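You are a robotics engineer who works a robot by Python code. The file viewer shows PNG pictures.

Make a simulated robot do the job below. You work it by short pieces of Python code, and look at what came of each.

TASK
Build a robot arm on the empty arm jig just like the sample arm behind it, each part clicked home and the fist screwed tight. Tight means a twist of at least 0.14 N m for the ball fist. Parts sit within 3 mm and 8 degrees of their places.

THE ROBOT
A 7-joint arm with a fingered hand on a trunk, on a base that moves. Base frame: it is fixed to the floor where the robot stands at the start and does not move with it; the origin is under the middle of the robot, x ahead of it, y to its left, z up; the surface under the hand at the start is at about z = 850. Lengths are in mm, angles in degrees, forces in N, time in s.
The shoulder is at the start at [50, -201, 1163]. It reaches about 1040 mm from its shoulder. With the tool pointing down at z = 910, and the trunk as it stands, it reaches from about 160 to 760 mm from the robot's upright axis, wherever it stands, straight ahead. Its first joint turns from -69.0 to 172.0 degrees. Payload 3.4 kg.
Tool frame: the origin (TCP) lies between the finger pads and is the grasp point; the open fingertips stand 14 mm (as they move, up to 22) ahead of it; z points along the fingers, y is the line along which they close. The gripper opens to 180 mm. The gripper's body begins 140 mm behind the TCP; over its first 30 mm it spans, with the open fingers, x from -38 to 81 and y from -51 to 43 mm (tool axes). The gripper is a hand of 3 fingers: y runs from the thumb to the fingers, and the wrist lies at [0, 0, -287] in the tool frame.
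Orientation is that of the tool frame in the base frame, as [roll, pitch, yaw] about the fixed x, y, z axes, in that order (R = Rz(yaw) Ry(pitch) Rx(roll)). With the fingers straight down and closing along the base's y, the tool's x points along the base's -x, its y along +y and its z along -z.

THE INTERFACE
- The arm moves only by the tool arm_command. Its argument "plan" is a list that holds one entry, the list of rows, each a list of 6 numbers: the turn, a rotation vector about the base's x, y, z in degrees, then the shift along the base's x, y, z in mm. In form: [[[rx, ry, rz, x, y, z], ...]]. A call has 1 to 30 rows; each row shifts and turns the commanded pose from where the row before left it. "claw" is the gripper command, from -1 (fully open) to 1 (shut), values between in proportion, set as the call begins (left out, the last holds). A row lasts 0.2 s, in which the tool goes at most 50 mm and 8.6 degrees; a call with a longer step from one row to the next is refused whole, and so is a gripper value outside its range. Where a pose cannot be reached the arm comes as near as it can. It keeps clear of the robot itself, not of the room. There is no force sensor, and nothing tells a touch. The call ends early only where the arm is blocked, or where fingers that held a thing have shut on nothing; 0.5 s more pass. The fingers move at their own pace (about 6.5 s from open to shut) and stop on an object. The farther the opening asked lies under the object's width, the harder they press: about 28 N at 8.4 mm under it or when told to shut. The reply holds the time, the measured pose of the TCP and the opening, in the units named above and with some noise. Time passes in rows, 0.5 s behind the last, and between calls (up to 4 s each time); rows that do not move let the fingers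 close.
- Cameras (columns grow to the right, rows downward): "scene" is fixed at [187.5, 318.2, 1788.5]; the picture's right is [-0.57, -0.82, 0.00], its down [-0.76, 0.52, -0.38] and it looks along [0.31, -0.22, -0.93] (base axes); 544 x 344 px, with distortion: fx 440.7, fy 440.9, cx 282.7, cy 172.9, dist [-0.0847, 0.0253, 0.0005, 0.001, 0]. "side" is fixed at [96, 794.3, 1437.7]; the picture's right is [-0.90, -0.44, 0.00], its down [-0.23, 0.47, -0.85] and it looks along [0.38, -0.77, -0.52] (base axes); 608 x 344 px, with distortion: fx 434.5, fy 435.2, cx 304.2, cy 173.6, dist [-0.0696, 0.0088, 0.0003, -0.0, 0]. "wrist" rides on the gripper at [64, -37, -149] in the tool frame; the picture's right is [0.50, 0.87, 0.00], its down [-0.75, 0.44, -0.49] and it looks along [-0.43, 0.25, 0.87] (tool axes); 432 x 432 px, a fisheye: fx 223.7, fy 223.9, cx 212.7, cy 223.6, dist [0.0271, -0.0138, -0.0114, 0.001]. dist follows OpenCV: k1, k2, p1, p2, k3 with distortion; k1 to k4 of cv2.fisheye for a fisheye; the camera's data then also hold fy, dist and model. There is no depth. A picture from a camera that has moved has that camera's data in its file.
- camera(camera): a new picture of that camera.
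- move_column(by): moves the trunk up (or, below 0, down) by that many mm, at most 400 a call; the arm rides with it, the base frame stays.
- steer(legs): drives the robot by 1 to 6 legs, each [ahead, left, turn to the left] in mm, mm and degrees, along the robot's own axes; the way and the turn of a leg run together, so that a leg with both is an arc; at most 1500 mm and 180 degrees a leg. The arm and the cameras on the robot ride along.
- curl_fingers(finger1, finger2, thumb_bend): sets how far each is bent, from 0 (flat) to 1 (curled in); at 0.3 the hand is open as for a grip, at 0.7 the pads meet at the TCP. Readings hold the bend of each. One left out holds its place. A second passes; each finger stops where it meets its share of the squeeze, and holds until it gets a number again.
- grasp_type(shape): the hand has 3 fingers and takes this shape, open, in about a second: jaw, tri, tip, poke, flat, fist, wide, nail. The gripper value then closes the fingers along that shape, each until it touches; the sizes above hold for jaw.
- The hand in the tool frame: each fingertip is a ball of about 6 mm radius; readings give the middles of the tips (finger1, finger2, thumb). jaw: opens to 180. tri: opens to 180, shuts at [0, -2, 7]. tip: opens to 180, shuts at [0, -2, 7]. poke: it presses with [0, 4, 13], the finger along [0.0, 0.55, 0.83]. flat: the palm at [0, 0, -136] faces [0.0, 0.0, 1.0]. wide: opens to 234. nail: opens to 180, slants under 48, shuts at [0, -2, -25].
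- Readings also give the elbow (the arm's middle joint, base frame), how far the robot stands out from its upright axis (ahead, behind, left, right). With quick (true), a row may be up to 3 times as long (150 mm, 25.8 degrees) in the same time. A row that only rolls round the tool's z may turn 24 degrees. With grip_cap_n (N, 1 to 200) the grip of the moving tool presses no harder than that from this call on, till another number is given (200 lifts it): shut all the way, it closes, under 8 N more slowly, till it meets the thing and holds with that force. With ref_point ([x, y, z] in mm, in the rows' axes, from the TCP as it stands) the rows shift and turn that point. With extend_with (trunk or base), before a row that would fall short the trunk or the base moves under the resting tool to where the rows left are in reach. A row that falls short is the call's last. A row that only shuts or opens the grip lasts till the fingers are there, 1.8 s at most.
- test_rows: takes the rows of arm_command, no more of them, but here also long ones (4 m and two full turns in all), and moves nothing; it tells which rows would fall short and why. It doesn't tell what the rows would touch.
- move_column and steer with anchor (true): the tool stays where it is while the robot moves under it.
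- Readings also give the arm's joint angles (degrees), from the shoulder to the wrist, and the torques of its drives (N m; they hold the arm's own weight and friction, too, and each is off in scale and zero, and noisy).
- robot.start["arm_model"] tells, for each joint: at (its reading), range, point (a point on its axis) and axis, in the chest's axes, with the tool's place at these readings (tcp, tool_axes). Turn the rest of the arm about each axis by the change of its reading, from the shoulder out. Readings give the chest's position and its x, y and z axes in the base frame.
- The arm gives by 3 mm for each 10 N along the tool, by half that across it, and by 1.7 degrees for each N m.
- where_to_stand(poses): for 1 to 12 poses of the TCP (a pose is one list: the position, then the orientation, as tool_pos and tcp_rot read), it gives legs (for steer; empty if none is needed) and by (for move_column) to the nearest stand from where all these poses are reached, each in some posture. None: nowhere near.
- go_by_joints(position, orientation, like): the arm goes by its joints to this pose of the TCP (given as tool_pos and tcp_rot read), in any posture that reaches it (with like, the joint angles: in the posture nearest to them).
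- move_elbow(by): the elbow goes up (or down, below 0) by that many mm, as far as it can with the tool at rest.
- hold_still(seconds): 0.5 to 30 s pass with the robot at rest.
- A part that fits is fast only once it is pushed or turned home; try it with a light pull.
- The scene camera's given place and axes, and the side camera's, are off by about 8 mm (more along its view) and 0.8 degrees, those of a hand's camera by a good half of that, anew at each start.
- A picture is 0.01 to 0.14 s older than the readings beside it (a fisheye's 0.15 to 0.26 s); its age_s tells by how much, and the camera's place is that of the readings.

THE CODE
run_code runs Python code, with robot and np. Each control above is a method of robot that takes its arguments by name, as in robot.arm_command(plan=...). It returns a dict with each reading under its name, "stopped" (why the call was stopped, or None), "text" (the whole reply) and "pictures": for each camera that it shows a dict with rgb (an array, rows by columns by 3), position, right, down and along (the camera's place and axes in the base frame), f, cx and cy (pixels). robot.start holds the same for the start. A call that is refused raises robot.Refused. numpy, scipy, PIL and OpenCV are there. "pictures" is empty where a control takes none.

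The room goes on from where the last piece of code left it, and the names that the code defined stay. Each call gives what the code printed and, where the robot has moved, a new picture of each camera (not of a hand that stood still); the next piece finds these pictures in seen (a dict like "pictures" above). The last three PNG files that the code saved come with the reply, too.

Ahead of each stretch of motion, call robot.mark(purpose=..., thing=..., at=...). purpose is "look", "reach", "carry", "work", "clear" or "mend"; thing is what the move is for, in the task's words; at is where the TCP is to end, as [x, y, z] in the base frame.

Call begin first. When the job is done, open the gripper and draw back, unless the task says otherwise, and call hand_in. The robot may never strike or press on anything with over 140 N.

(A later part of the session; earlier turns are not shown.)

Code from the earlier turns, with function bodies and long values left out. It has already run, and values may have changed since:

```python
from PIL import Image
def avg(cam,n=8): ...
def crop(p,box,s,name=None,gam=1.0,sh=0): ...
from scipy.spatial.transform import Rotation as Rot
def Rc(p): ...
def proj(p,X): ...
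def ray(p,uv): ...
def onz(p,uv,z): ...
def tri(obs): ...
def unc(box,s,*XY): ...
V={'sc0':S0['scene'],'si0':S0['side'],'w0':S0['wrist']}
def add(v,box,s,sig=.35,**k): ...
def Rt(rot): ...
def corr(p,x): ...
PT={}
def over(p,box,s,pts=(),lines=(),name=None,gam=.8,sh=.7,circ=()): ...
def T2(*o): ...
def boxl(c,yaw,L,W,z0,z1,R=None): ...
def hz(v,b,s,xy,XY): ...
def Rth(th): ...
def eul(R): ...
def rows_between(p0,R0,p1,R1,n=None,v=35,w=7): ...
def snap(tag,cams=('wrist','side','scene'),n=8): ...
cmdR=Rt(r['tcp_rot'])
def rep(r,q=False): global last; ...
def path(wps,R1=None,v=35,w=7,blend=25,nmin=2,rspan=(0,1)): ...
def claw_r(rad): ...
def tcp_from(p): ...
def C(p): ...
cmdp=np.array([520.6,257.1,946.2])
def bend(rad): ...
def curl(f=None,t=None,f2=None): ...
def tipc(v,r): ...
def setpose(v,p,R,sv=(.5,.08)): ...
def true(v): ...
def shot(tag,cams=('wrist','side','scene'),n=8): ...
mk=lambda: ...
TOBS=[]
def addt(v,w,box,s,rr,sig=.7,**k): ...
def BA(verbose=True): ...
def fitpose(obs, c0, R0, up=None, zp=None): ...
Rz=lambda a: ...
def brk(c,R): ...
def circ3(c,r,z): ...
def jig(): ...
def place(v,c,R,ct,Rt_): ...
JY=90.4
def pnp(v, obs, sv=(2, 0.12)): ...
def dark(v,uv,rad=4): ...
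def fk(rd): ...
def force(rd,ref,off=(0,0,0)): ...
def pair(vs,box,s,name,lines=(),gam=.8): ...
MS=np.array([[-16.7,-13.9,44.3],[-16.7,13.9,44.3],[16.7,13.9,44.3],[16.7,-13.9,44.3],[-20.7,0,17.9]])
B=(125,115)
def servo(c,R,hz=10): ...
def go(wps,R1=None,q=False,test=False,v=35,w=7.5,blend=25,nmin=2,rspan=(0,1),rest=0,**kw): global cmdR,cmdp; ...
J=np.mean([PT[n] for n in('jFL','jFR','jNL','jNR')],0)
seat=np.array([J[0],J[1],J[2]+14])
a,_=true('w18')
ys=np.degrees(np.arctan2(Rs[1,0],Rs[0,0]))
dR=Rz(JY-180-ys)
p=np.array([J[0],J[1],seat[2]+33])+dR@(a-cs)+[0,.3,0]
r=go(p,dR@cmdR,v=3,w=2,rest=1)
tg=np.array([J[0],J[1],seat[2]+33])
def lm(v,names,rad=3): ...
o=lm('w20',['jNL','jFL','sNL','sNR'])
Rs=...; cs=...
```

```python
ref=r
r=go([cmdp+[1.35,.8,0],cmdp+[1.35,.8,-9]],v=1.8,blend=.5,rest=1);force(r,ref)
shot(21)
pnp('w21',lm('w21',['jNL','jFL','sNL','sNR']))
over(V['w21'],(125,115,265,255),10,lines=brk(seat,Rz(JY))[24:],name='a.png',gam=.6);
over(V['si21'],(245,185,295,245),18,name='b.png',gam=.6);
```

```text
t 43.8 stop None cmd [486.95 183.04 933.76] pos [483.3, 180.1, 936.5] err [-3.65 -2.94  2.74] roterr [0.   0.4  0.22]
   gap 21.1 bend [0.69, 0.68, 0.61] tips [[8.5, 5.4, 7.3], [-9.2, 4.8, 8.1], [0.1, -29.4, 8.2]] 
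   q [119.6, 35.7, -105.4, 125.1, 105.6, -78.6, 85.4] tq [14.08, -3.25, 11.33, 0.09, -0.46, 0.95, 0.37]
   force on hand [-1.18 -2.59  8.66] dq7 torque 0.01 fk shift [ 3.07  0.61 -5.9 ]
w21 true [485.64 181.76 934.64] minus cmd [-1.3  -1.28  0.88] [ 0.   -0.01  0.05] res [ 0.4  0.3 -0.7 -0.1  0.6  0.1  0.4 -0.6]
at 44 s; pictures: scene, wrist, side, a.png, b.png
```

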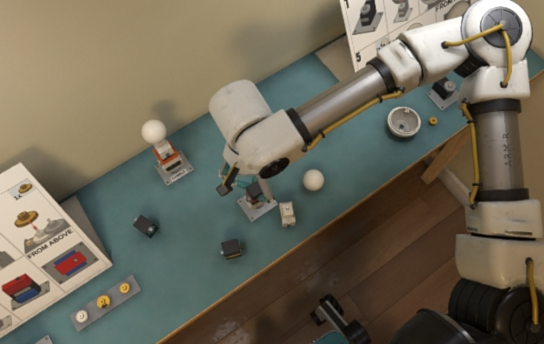

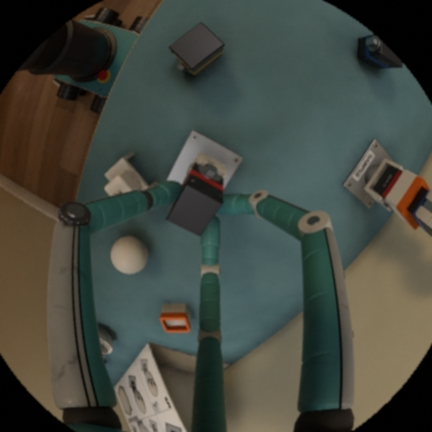

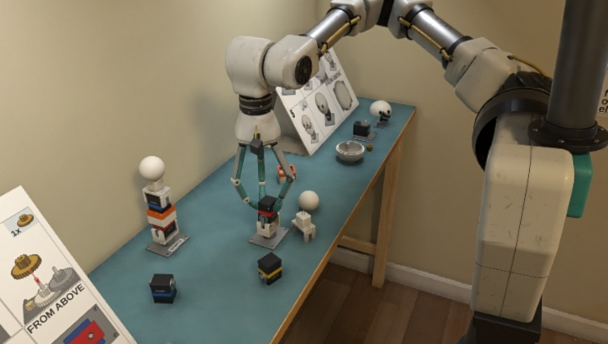

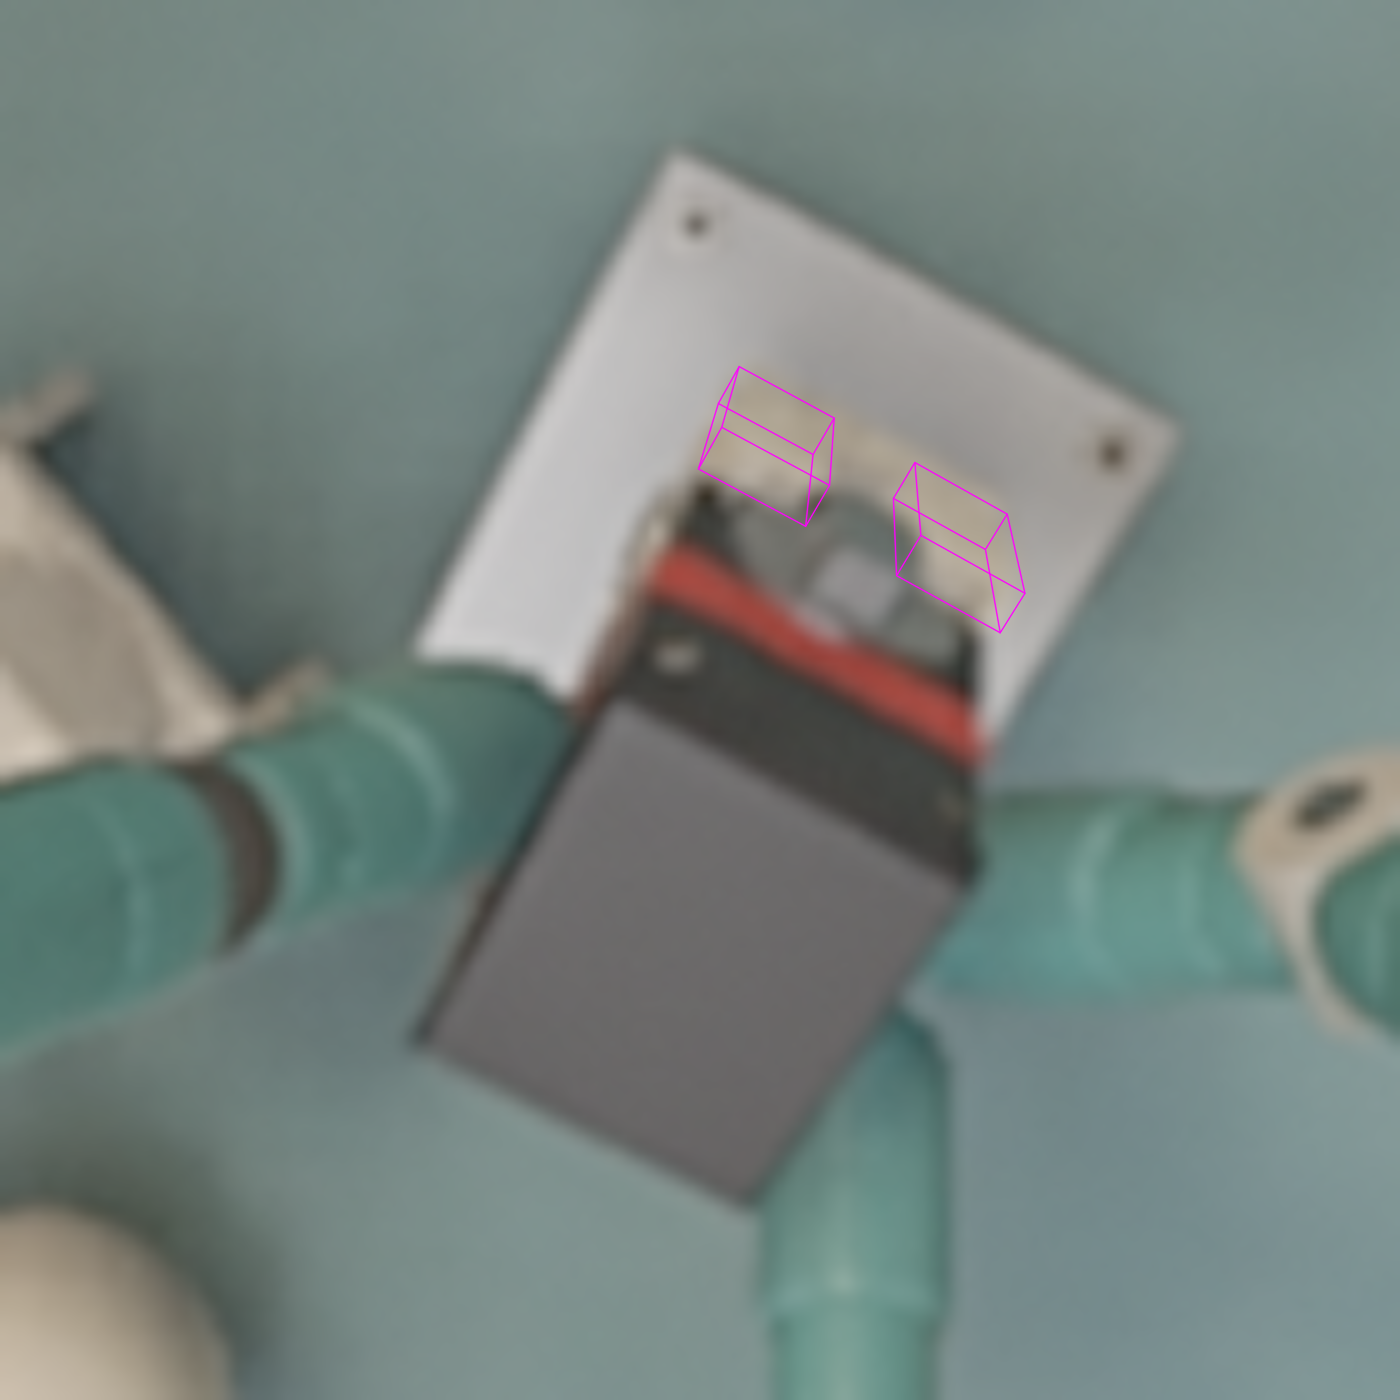

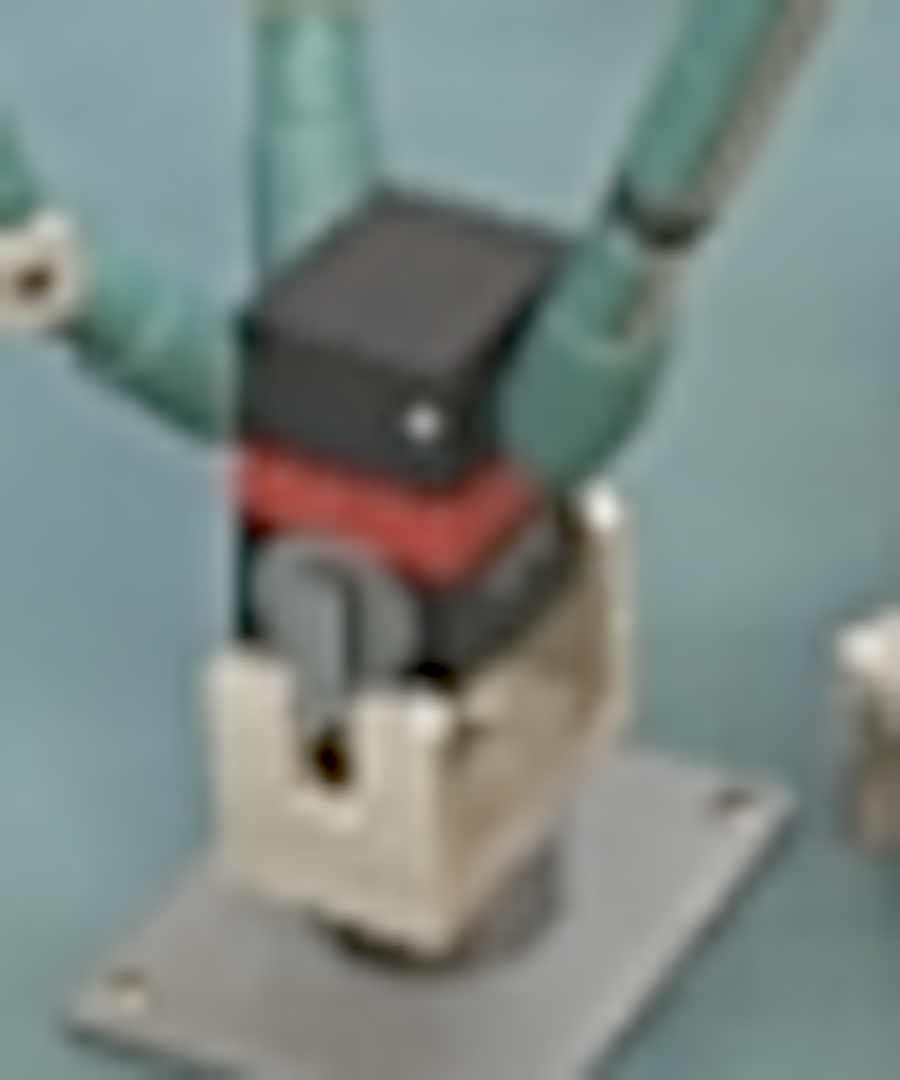

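```python
cs,Rs=fitpose([('w21',MS,unc(B,10,(618,694),(979,880),(750,1214),(406,1047),(855,588)),.4)],[473,182,896],Rz(-90),zp=(true('w21')[0][2]-39,1))
for s in(-1,1): print(cs+Rs@[18.7*s,0,2]-seat)
over(V['w21'],(180,140,240,205),20,lines=servo(cs,Rs)[:13]+brk(seat,Rz(JY))[24:],name='a.png',gam=.8,sh=1.2);crop(V['w21'],(180,140,240,205),20,'b.png',.9,1.5);
a=over(V['si21'],(245,185,295,245),15,gam=.6,lines=servo(cs,Rs)[:13]);b=over(V['sc21'],(230,165,280,225),15,gam=.6,lines=servo(cs,Rs)[:13]);Image.fromarray(np.hstack([a,b])).save('c.png')
```

```text
pos [473.23 184.34 895.81] yaw -90.35 lean(top toward x,y) [ 0.4  -6.31] sd [0.62 0.63 0.71 0.77 0.84 0.5 ] 
 res [-0.5 -1.1  0.4  0.9 -1.  -0.5  1.7  0.7 -0.3 -0.1  0.2]
[-0.69 20.1  30.37]
[ -0.92 -17.07  26.25]
at 44 s; pictures: a.png, b.png, c.png
```

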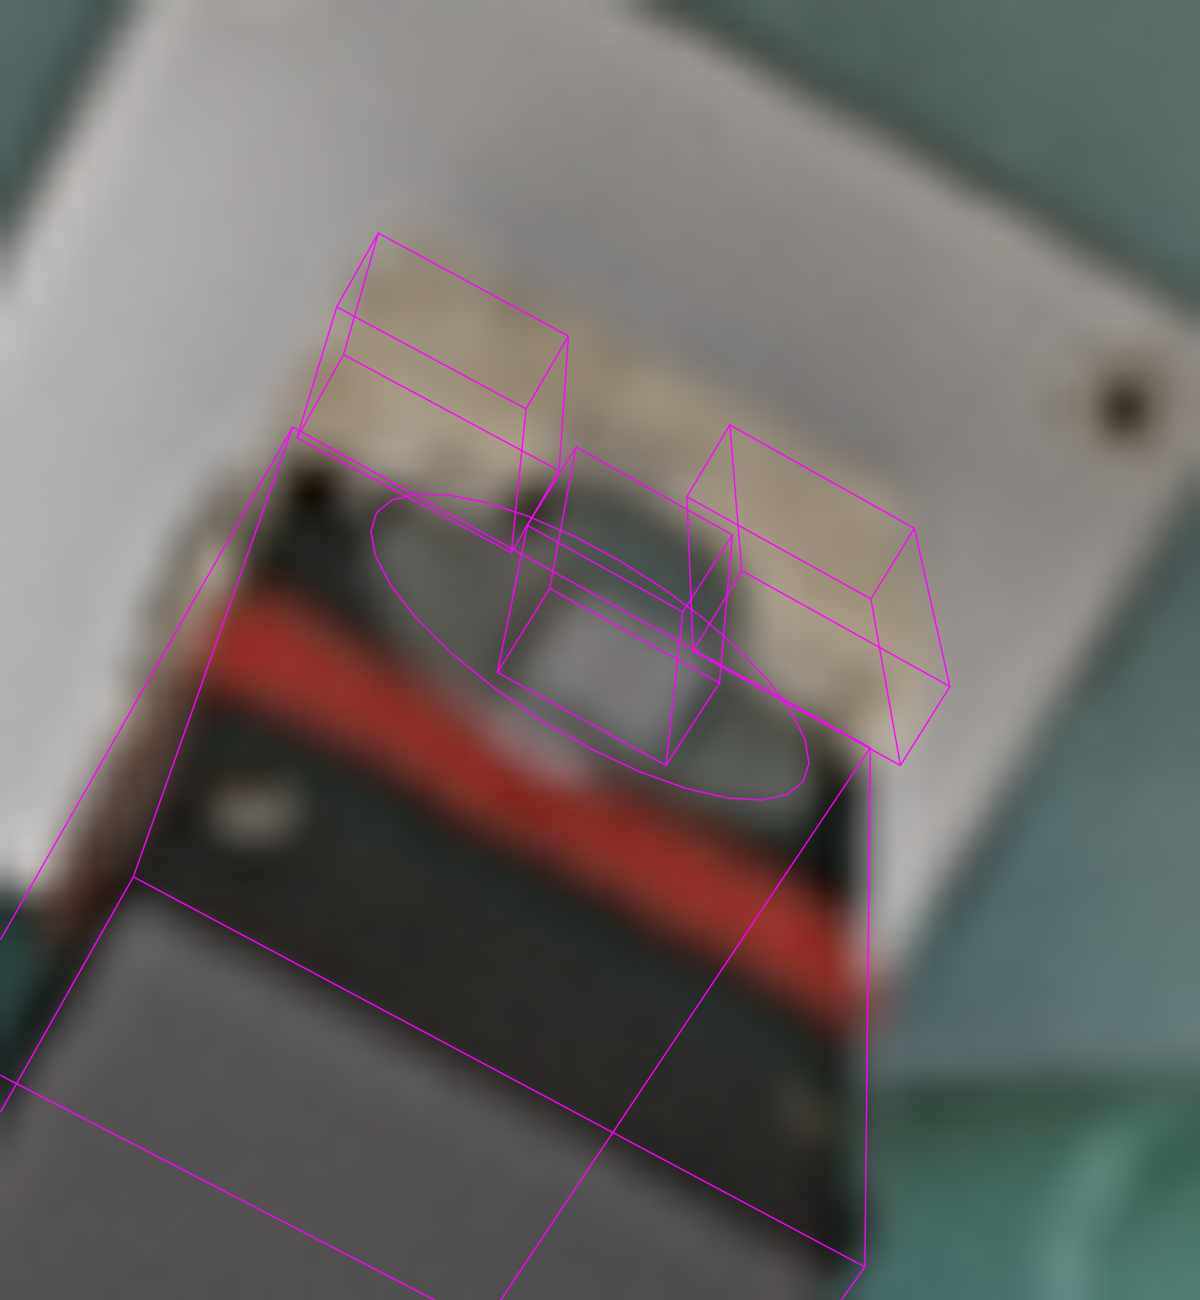

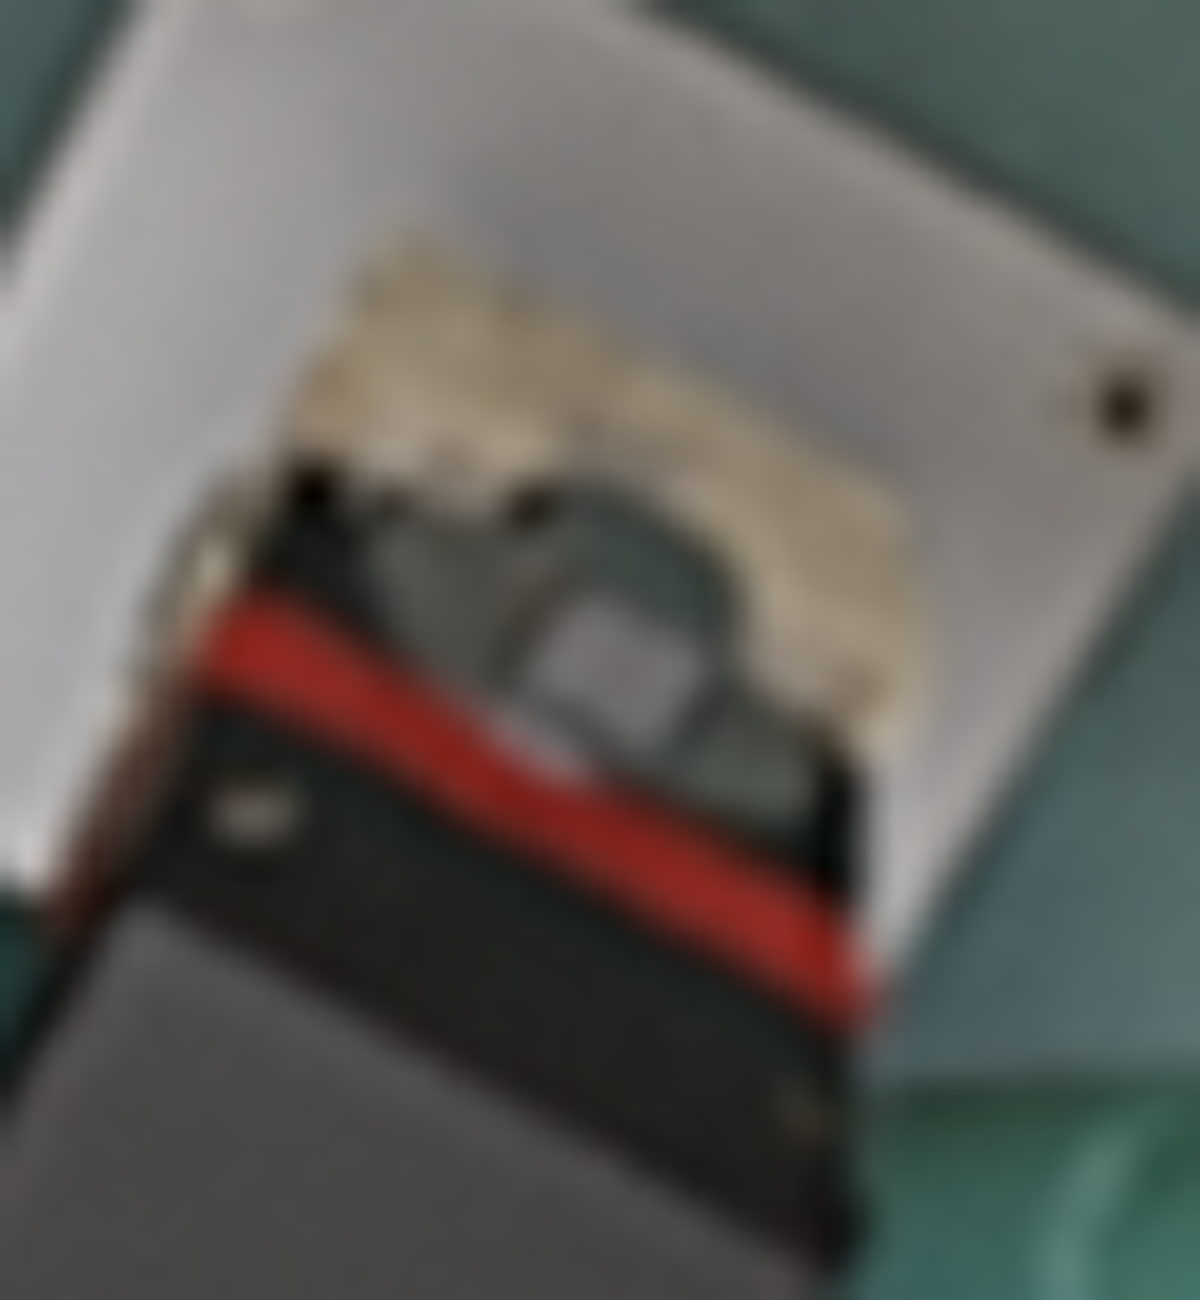

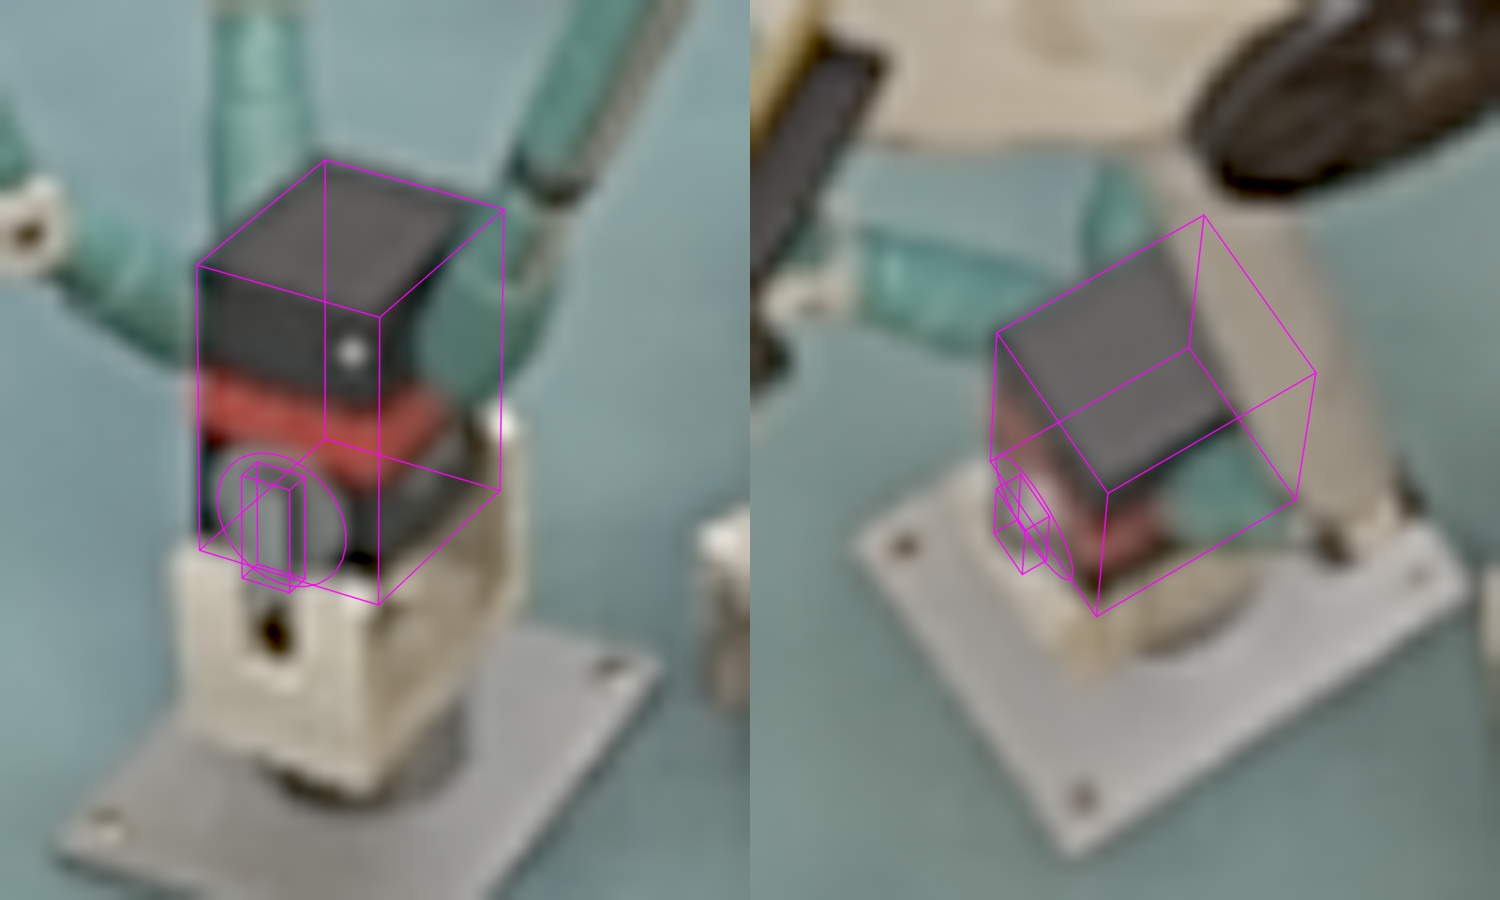

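```python
robot.mark(purpose='mend',thing='red servo into the bracket',at=[487,183,938])
Rx=lambda a:Rot.from_euler('x',a,degrees=True).as_matrix();Ry=lambda a:Rot.from_euler('y',a,degrees=True).as_matrix()
p,R=place('w21',cs,Rs,cs+[0,-1.7,4.5],Rx(-3.5)@Rs);print(p-cmdp)
r=go(p,R,v=2,w=1.5,rest=1);force(r,ref)
shot(22)
pnp('w22',lm('w22',['jNL','jFL','sNL','sNR']))
over(V['w22'],(125,115,265,255),10,lines=brk(seat,Rz(JY))[24:],name='a.png',gam=.6);
over(V['si22'],(245,185,295,245),18,name='b.png',gam=.6);
```

```text
[-0.    0.68  4.58]
t 45.0 stop None cmd [486.95 183.71 938.35] pos [483.0, 182.5, 937.1] err [-3.95 -1.21 -1.25] roterr [0.1  0.21 0.11]
   gap 21.2 bend [0.69, 0.68, 0.61] tips [[8.5, 5.4, 7.3], [-9.2, 4.8, 8.1], [0.1, -29.4, 8.2]] 
   q [120.3, 32.7, -105.7, 124.1, 106.1, -81.0, 87.1] tq [17.37, -2.59, 12.53, -0.56, -0.69, 0.49, 0.38]
   force on hand [-0.63 -0.79  2.55] dq7 torque 0.02 fk shift [ 2.    2.32 -3.97]
w22 true [485.88 184.74 937.78] minus cmd [-1.07  1.03 -0.57] [0.01 0.03 0.12] res [ 0.4 -0.  -0.5  0.5  0.3 -0.7  0.3 -0.9]
at 45 s; pictures: scene, wrist, side, a.png, b.png
```

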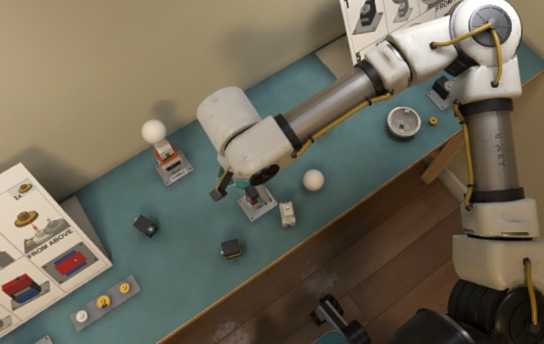

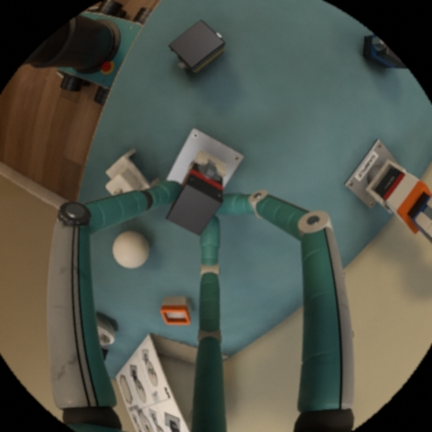

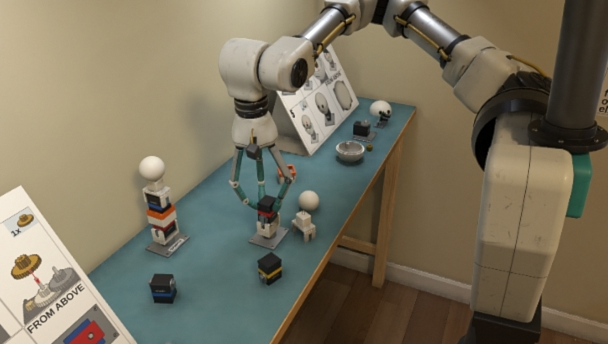

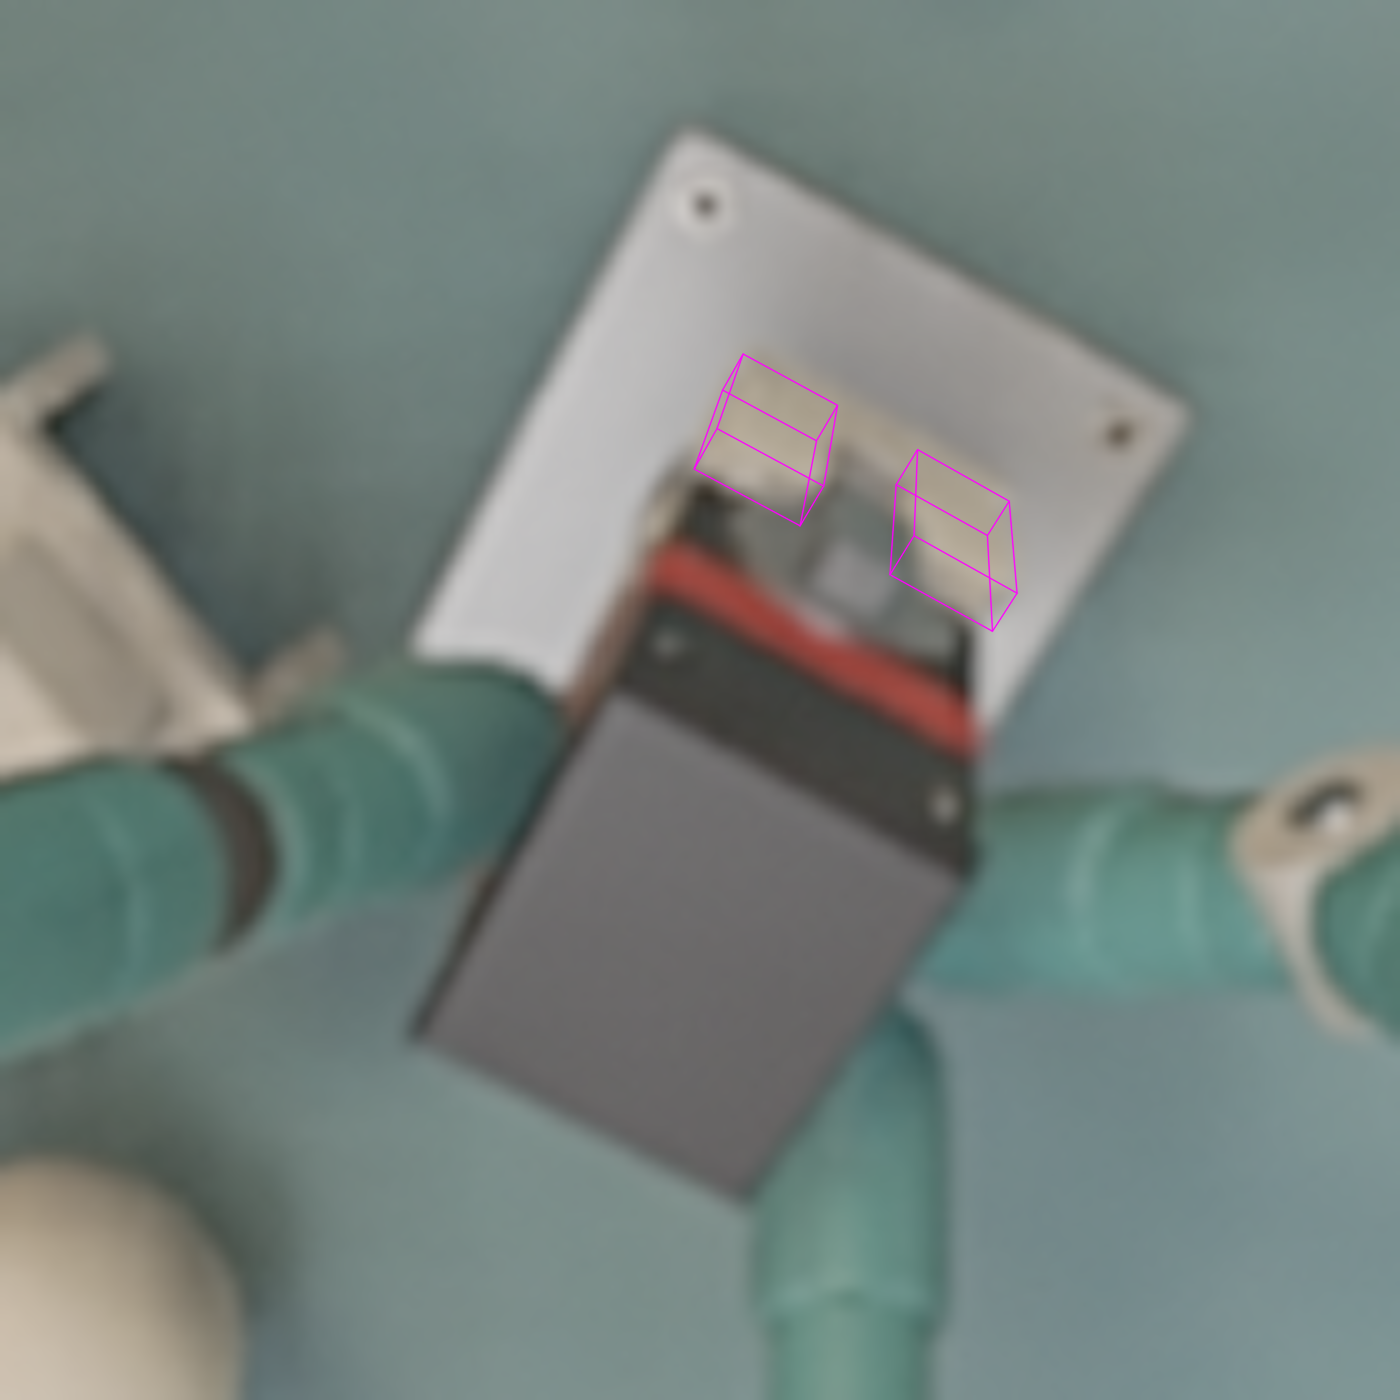

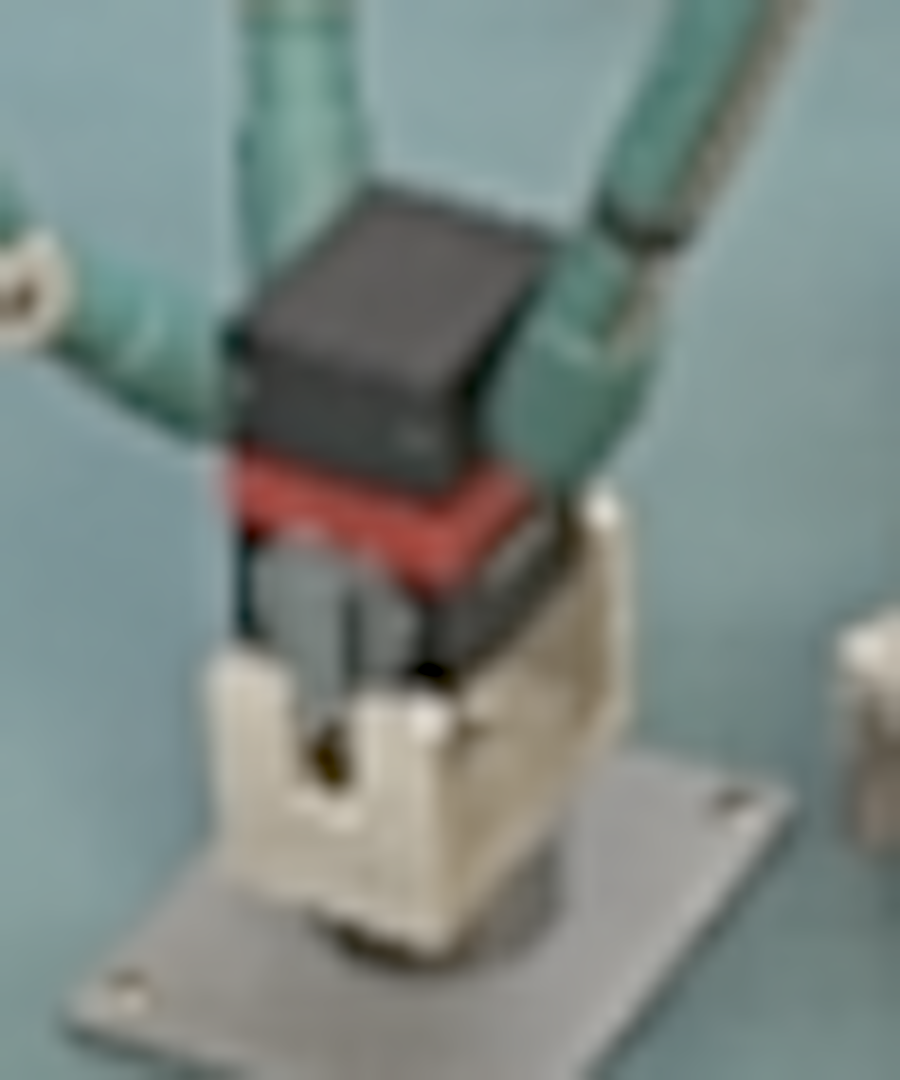

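```python
cs,Rs=fitpose([('w22',MS,unc(B,10,(617,686),(974,873),(750,1206),(406,1041),(851,578)),.4)],[473,182,896],Rz(-90),zp=(true('w22')[0][2]-39.7,1))
r=go([cmdp+[0,-.3,1.6],cmdp+[0,-2,1.6]],v=1.5,blend=.5,rest=1);force(r,ref)
shot(23)
pnp('w23',lm('w23',['jNL','jFL','sNL','sNR']))
over(V['w23'],(125,115,265,255),10,lines=brk(seat,Rz(JY))[24:],name='a.png',gam=.6);
over(V['si23'],(245,185,295,245),18,name='b.png',gam=.6);
```

```text
pos [472.83 185.32 898.35] yaw -90.16 lean(top toward x,y) [ 0.85 -3.09] sd [0.63 0.66 0.71 0.75 0.85 0.53] 
 res [-0.9 -0.7  1.   0.6 -1.2 -0.7  1.4  0.5 -0.3  0.3  0.3]
t 46.1 stop None cmd [486.95 181.71 939.95] pos [481.8, 181.2, 940.4] err [-5.15 -0.51  0.45] roterr [-0.1   0.01  0.02]
   gap 21.2 bend [0.69, 0.68, 0.61] tips [[8.5, 5.4, 7.3], [-7.8, 4.1, 7.8], [0.1, -29.4, 8.2]] 
   q [120.5, 32.8, -105.6, 124.1, 106.2, -81.2, 87.1] tq [18.95, -1.25, 13.33, -0.52, -1.01, -0.06, 0.35]
   force on hand [-0.71  0.95 -1.22] dq7 torque -0.01 fk shift [ 2.5   1.25 -1.98]
w23 true [486.06 183.96 937.44] minus cmd [-0.89  2.25 -2.51] [ 0.06 -0.01 -0.07] res [ 0.2  0.7 -0.3 -1.2  0.2  1.3  0.  -0. ]
at 46 s; pictures: scene, wrist, side, a.png, b.png
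```

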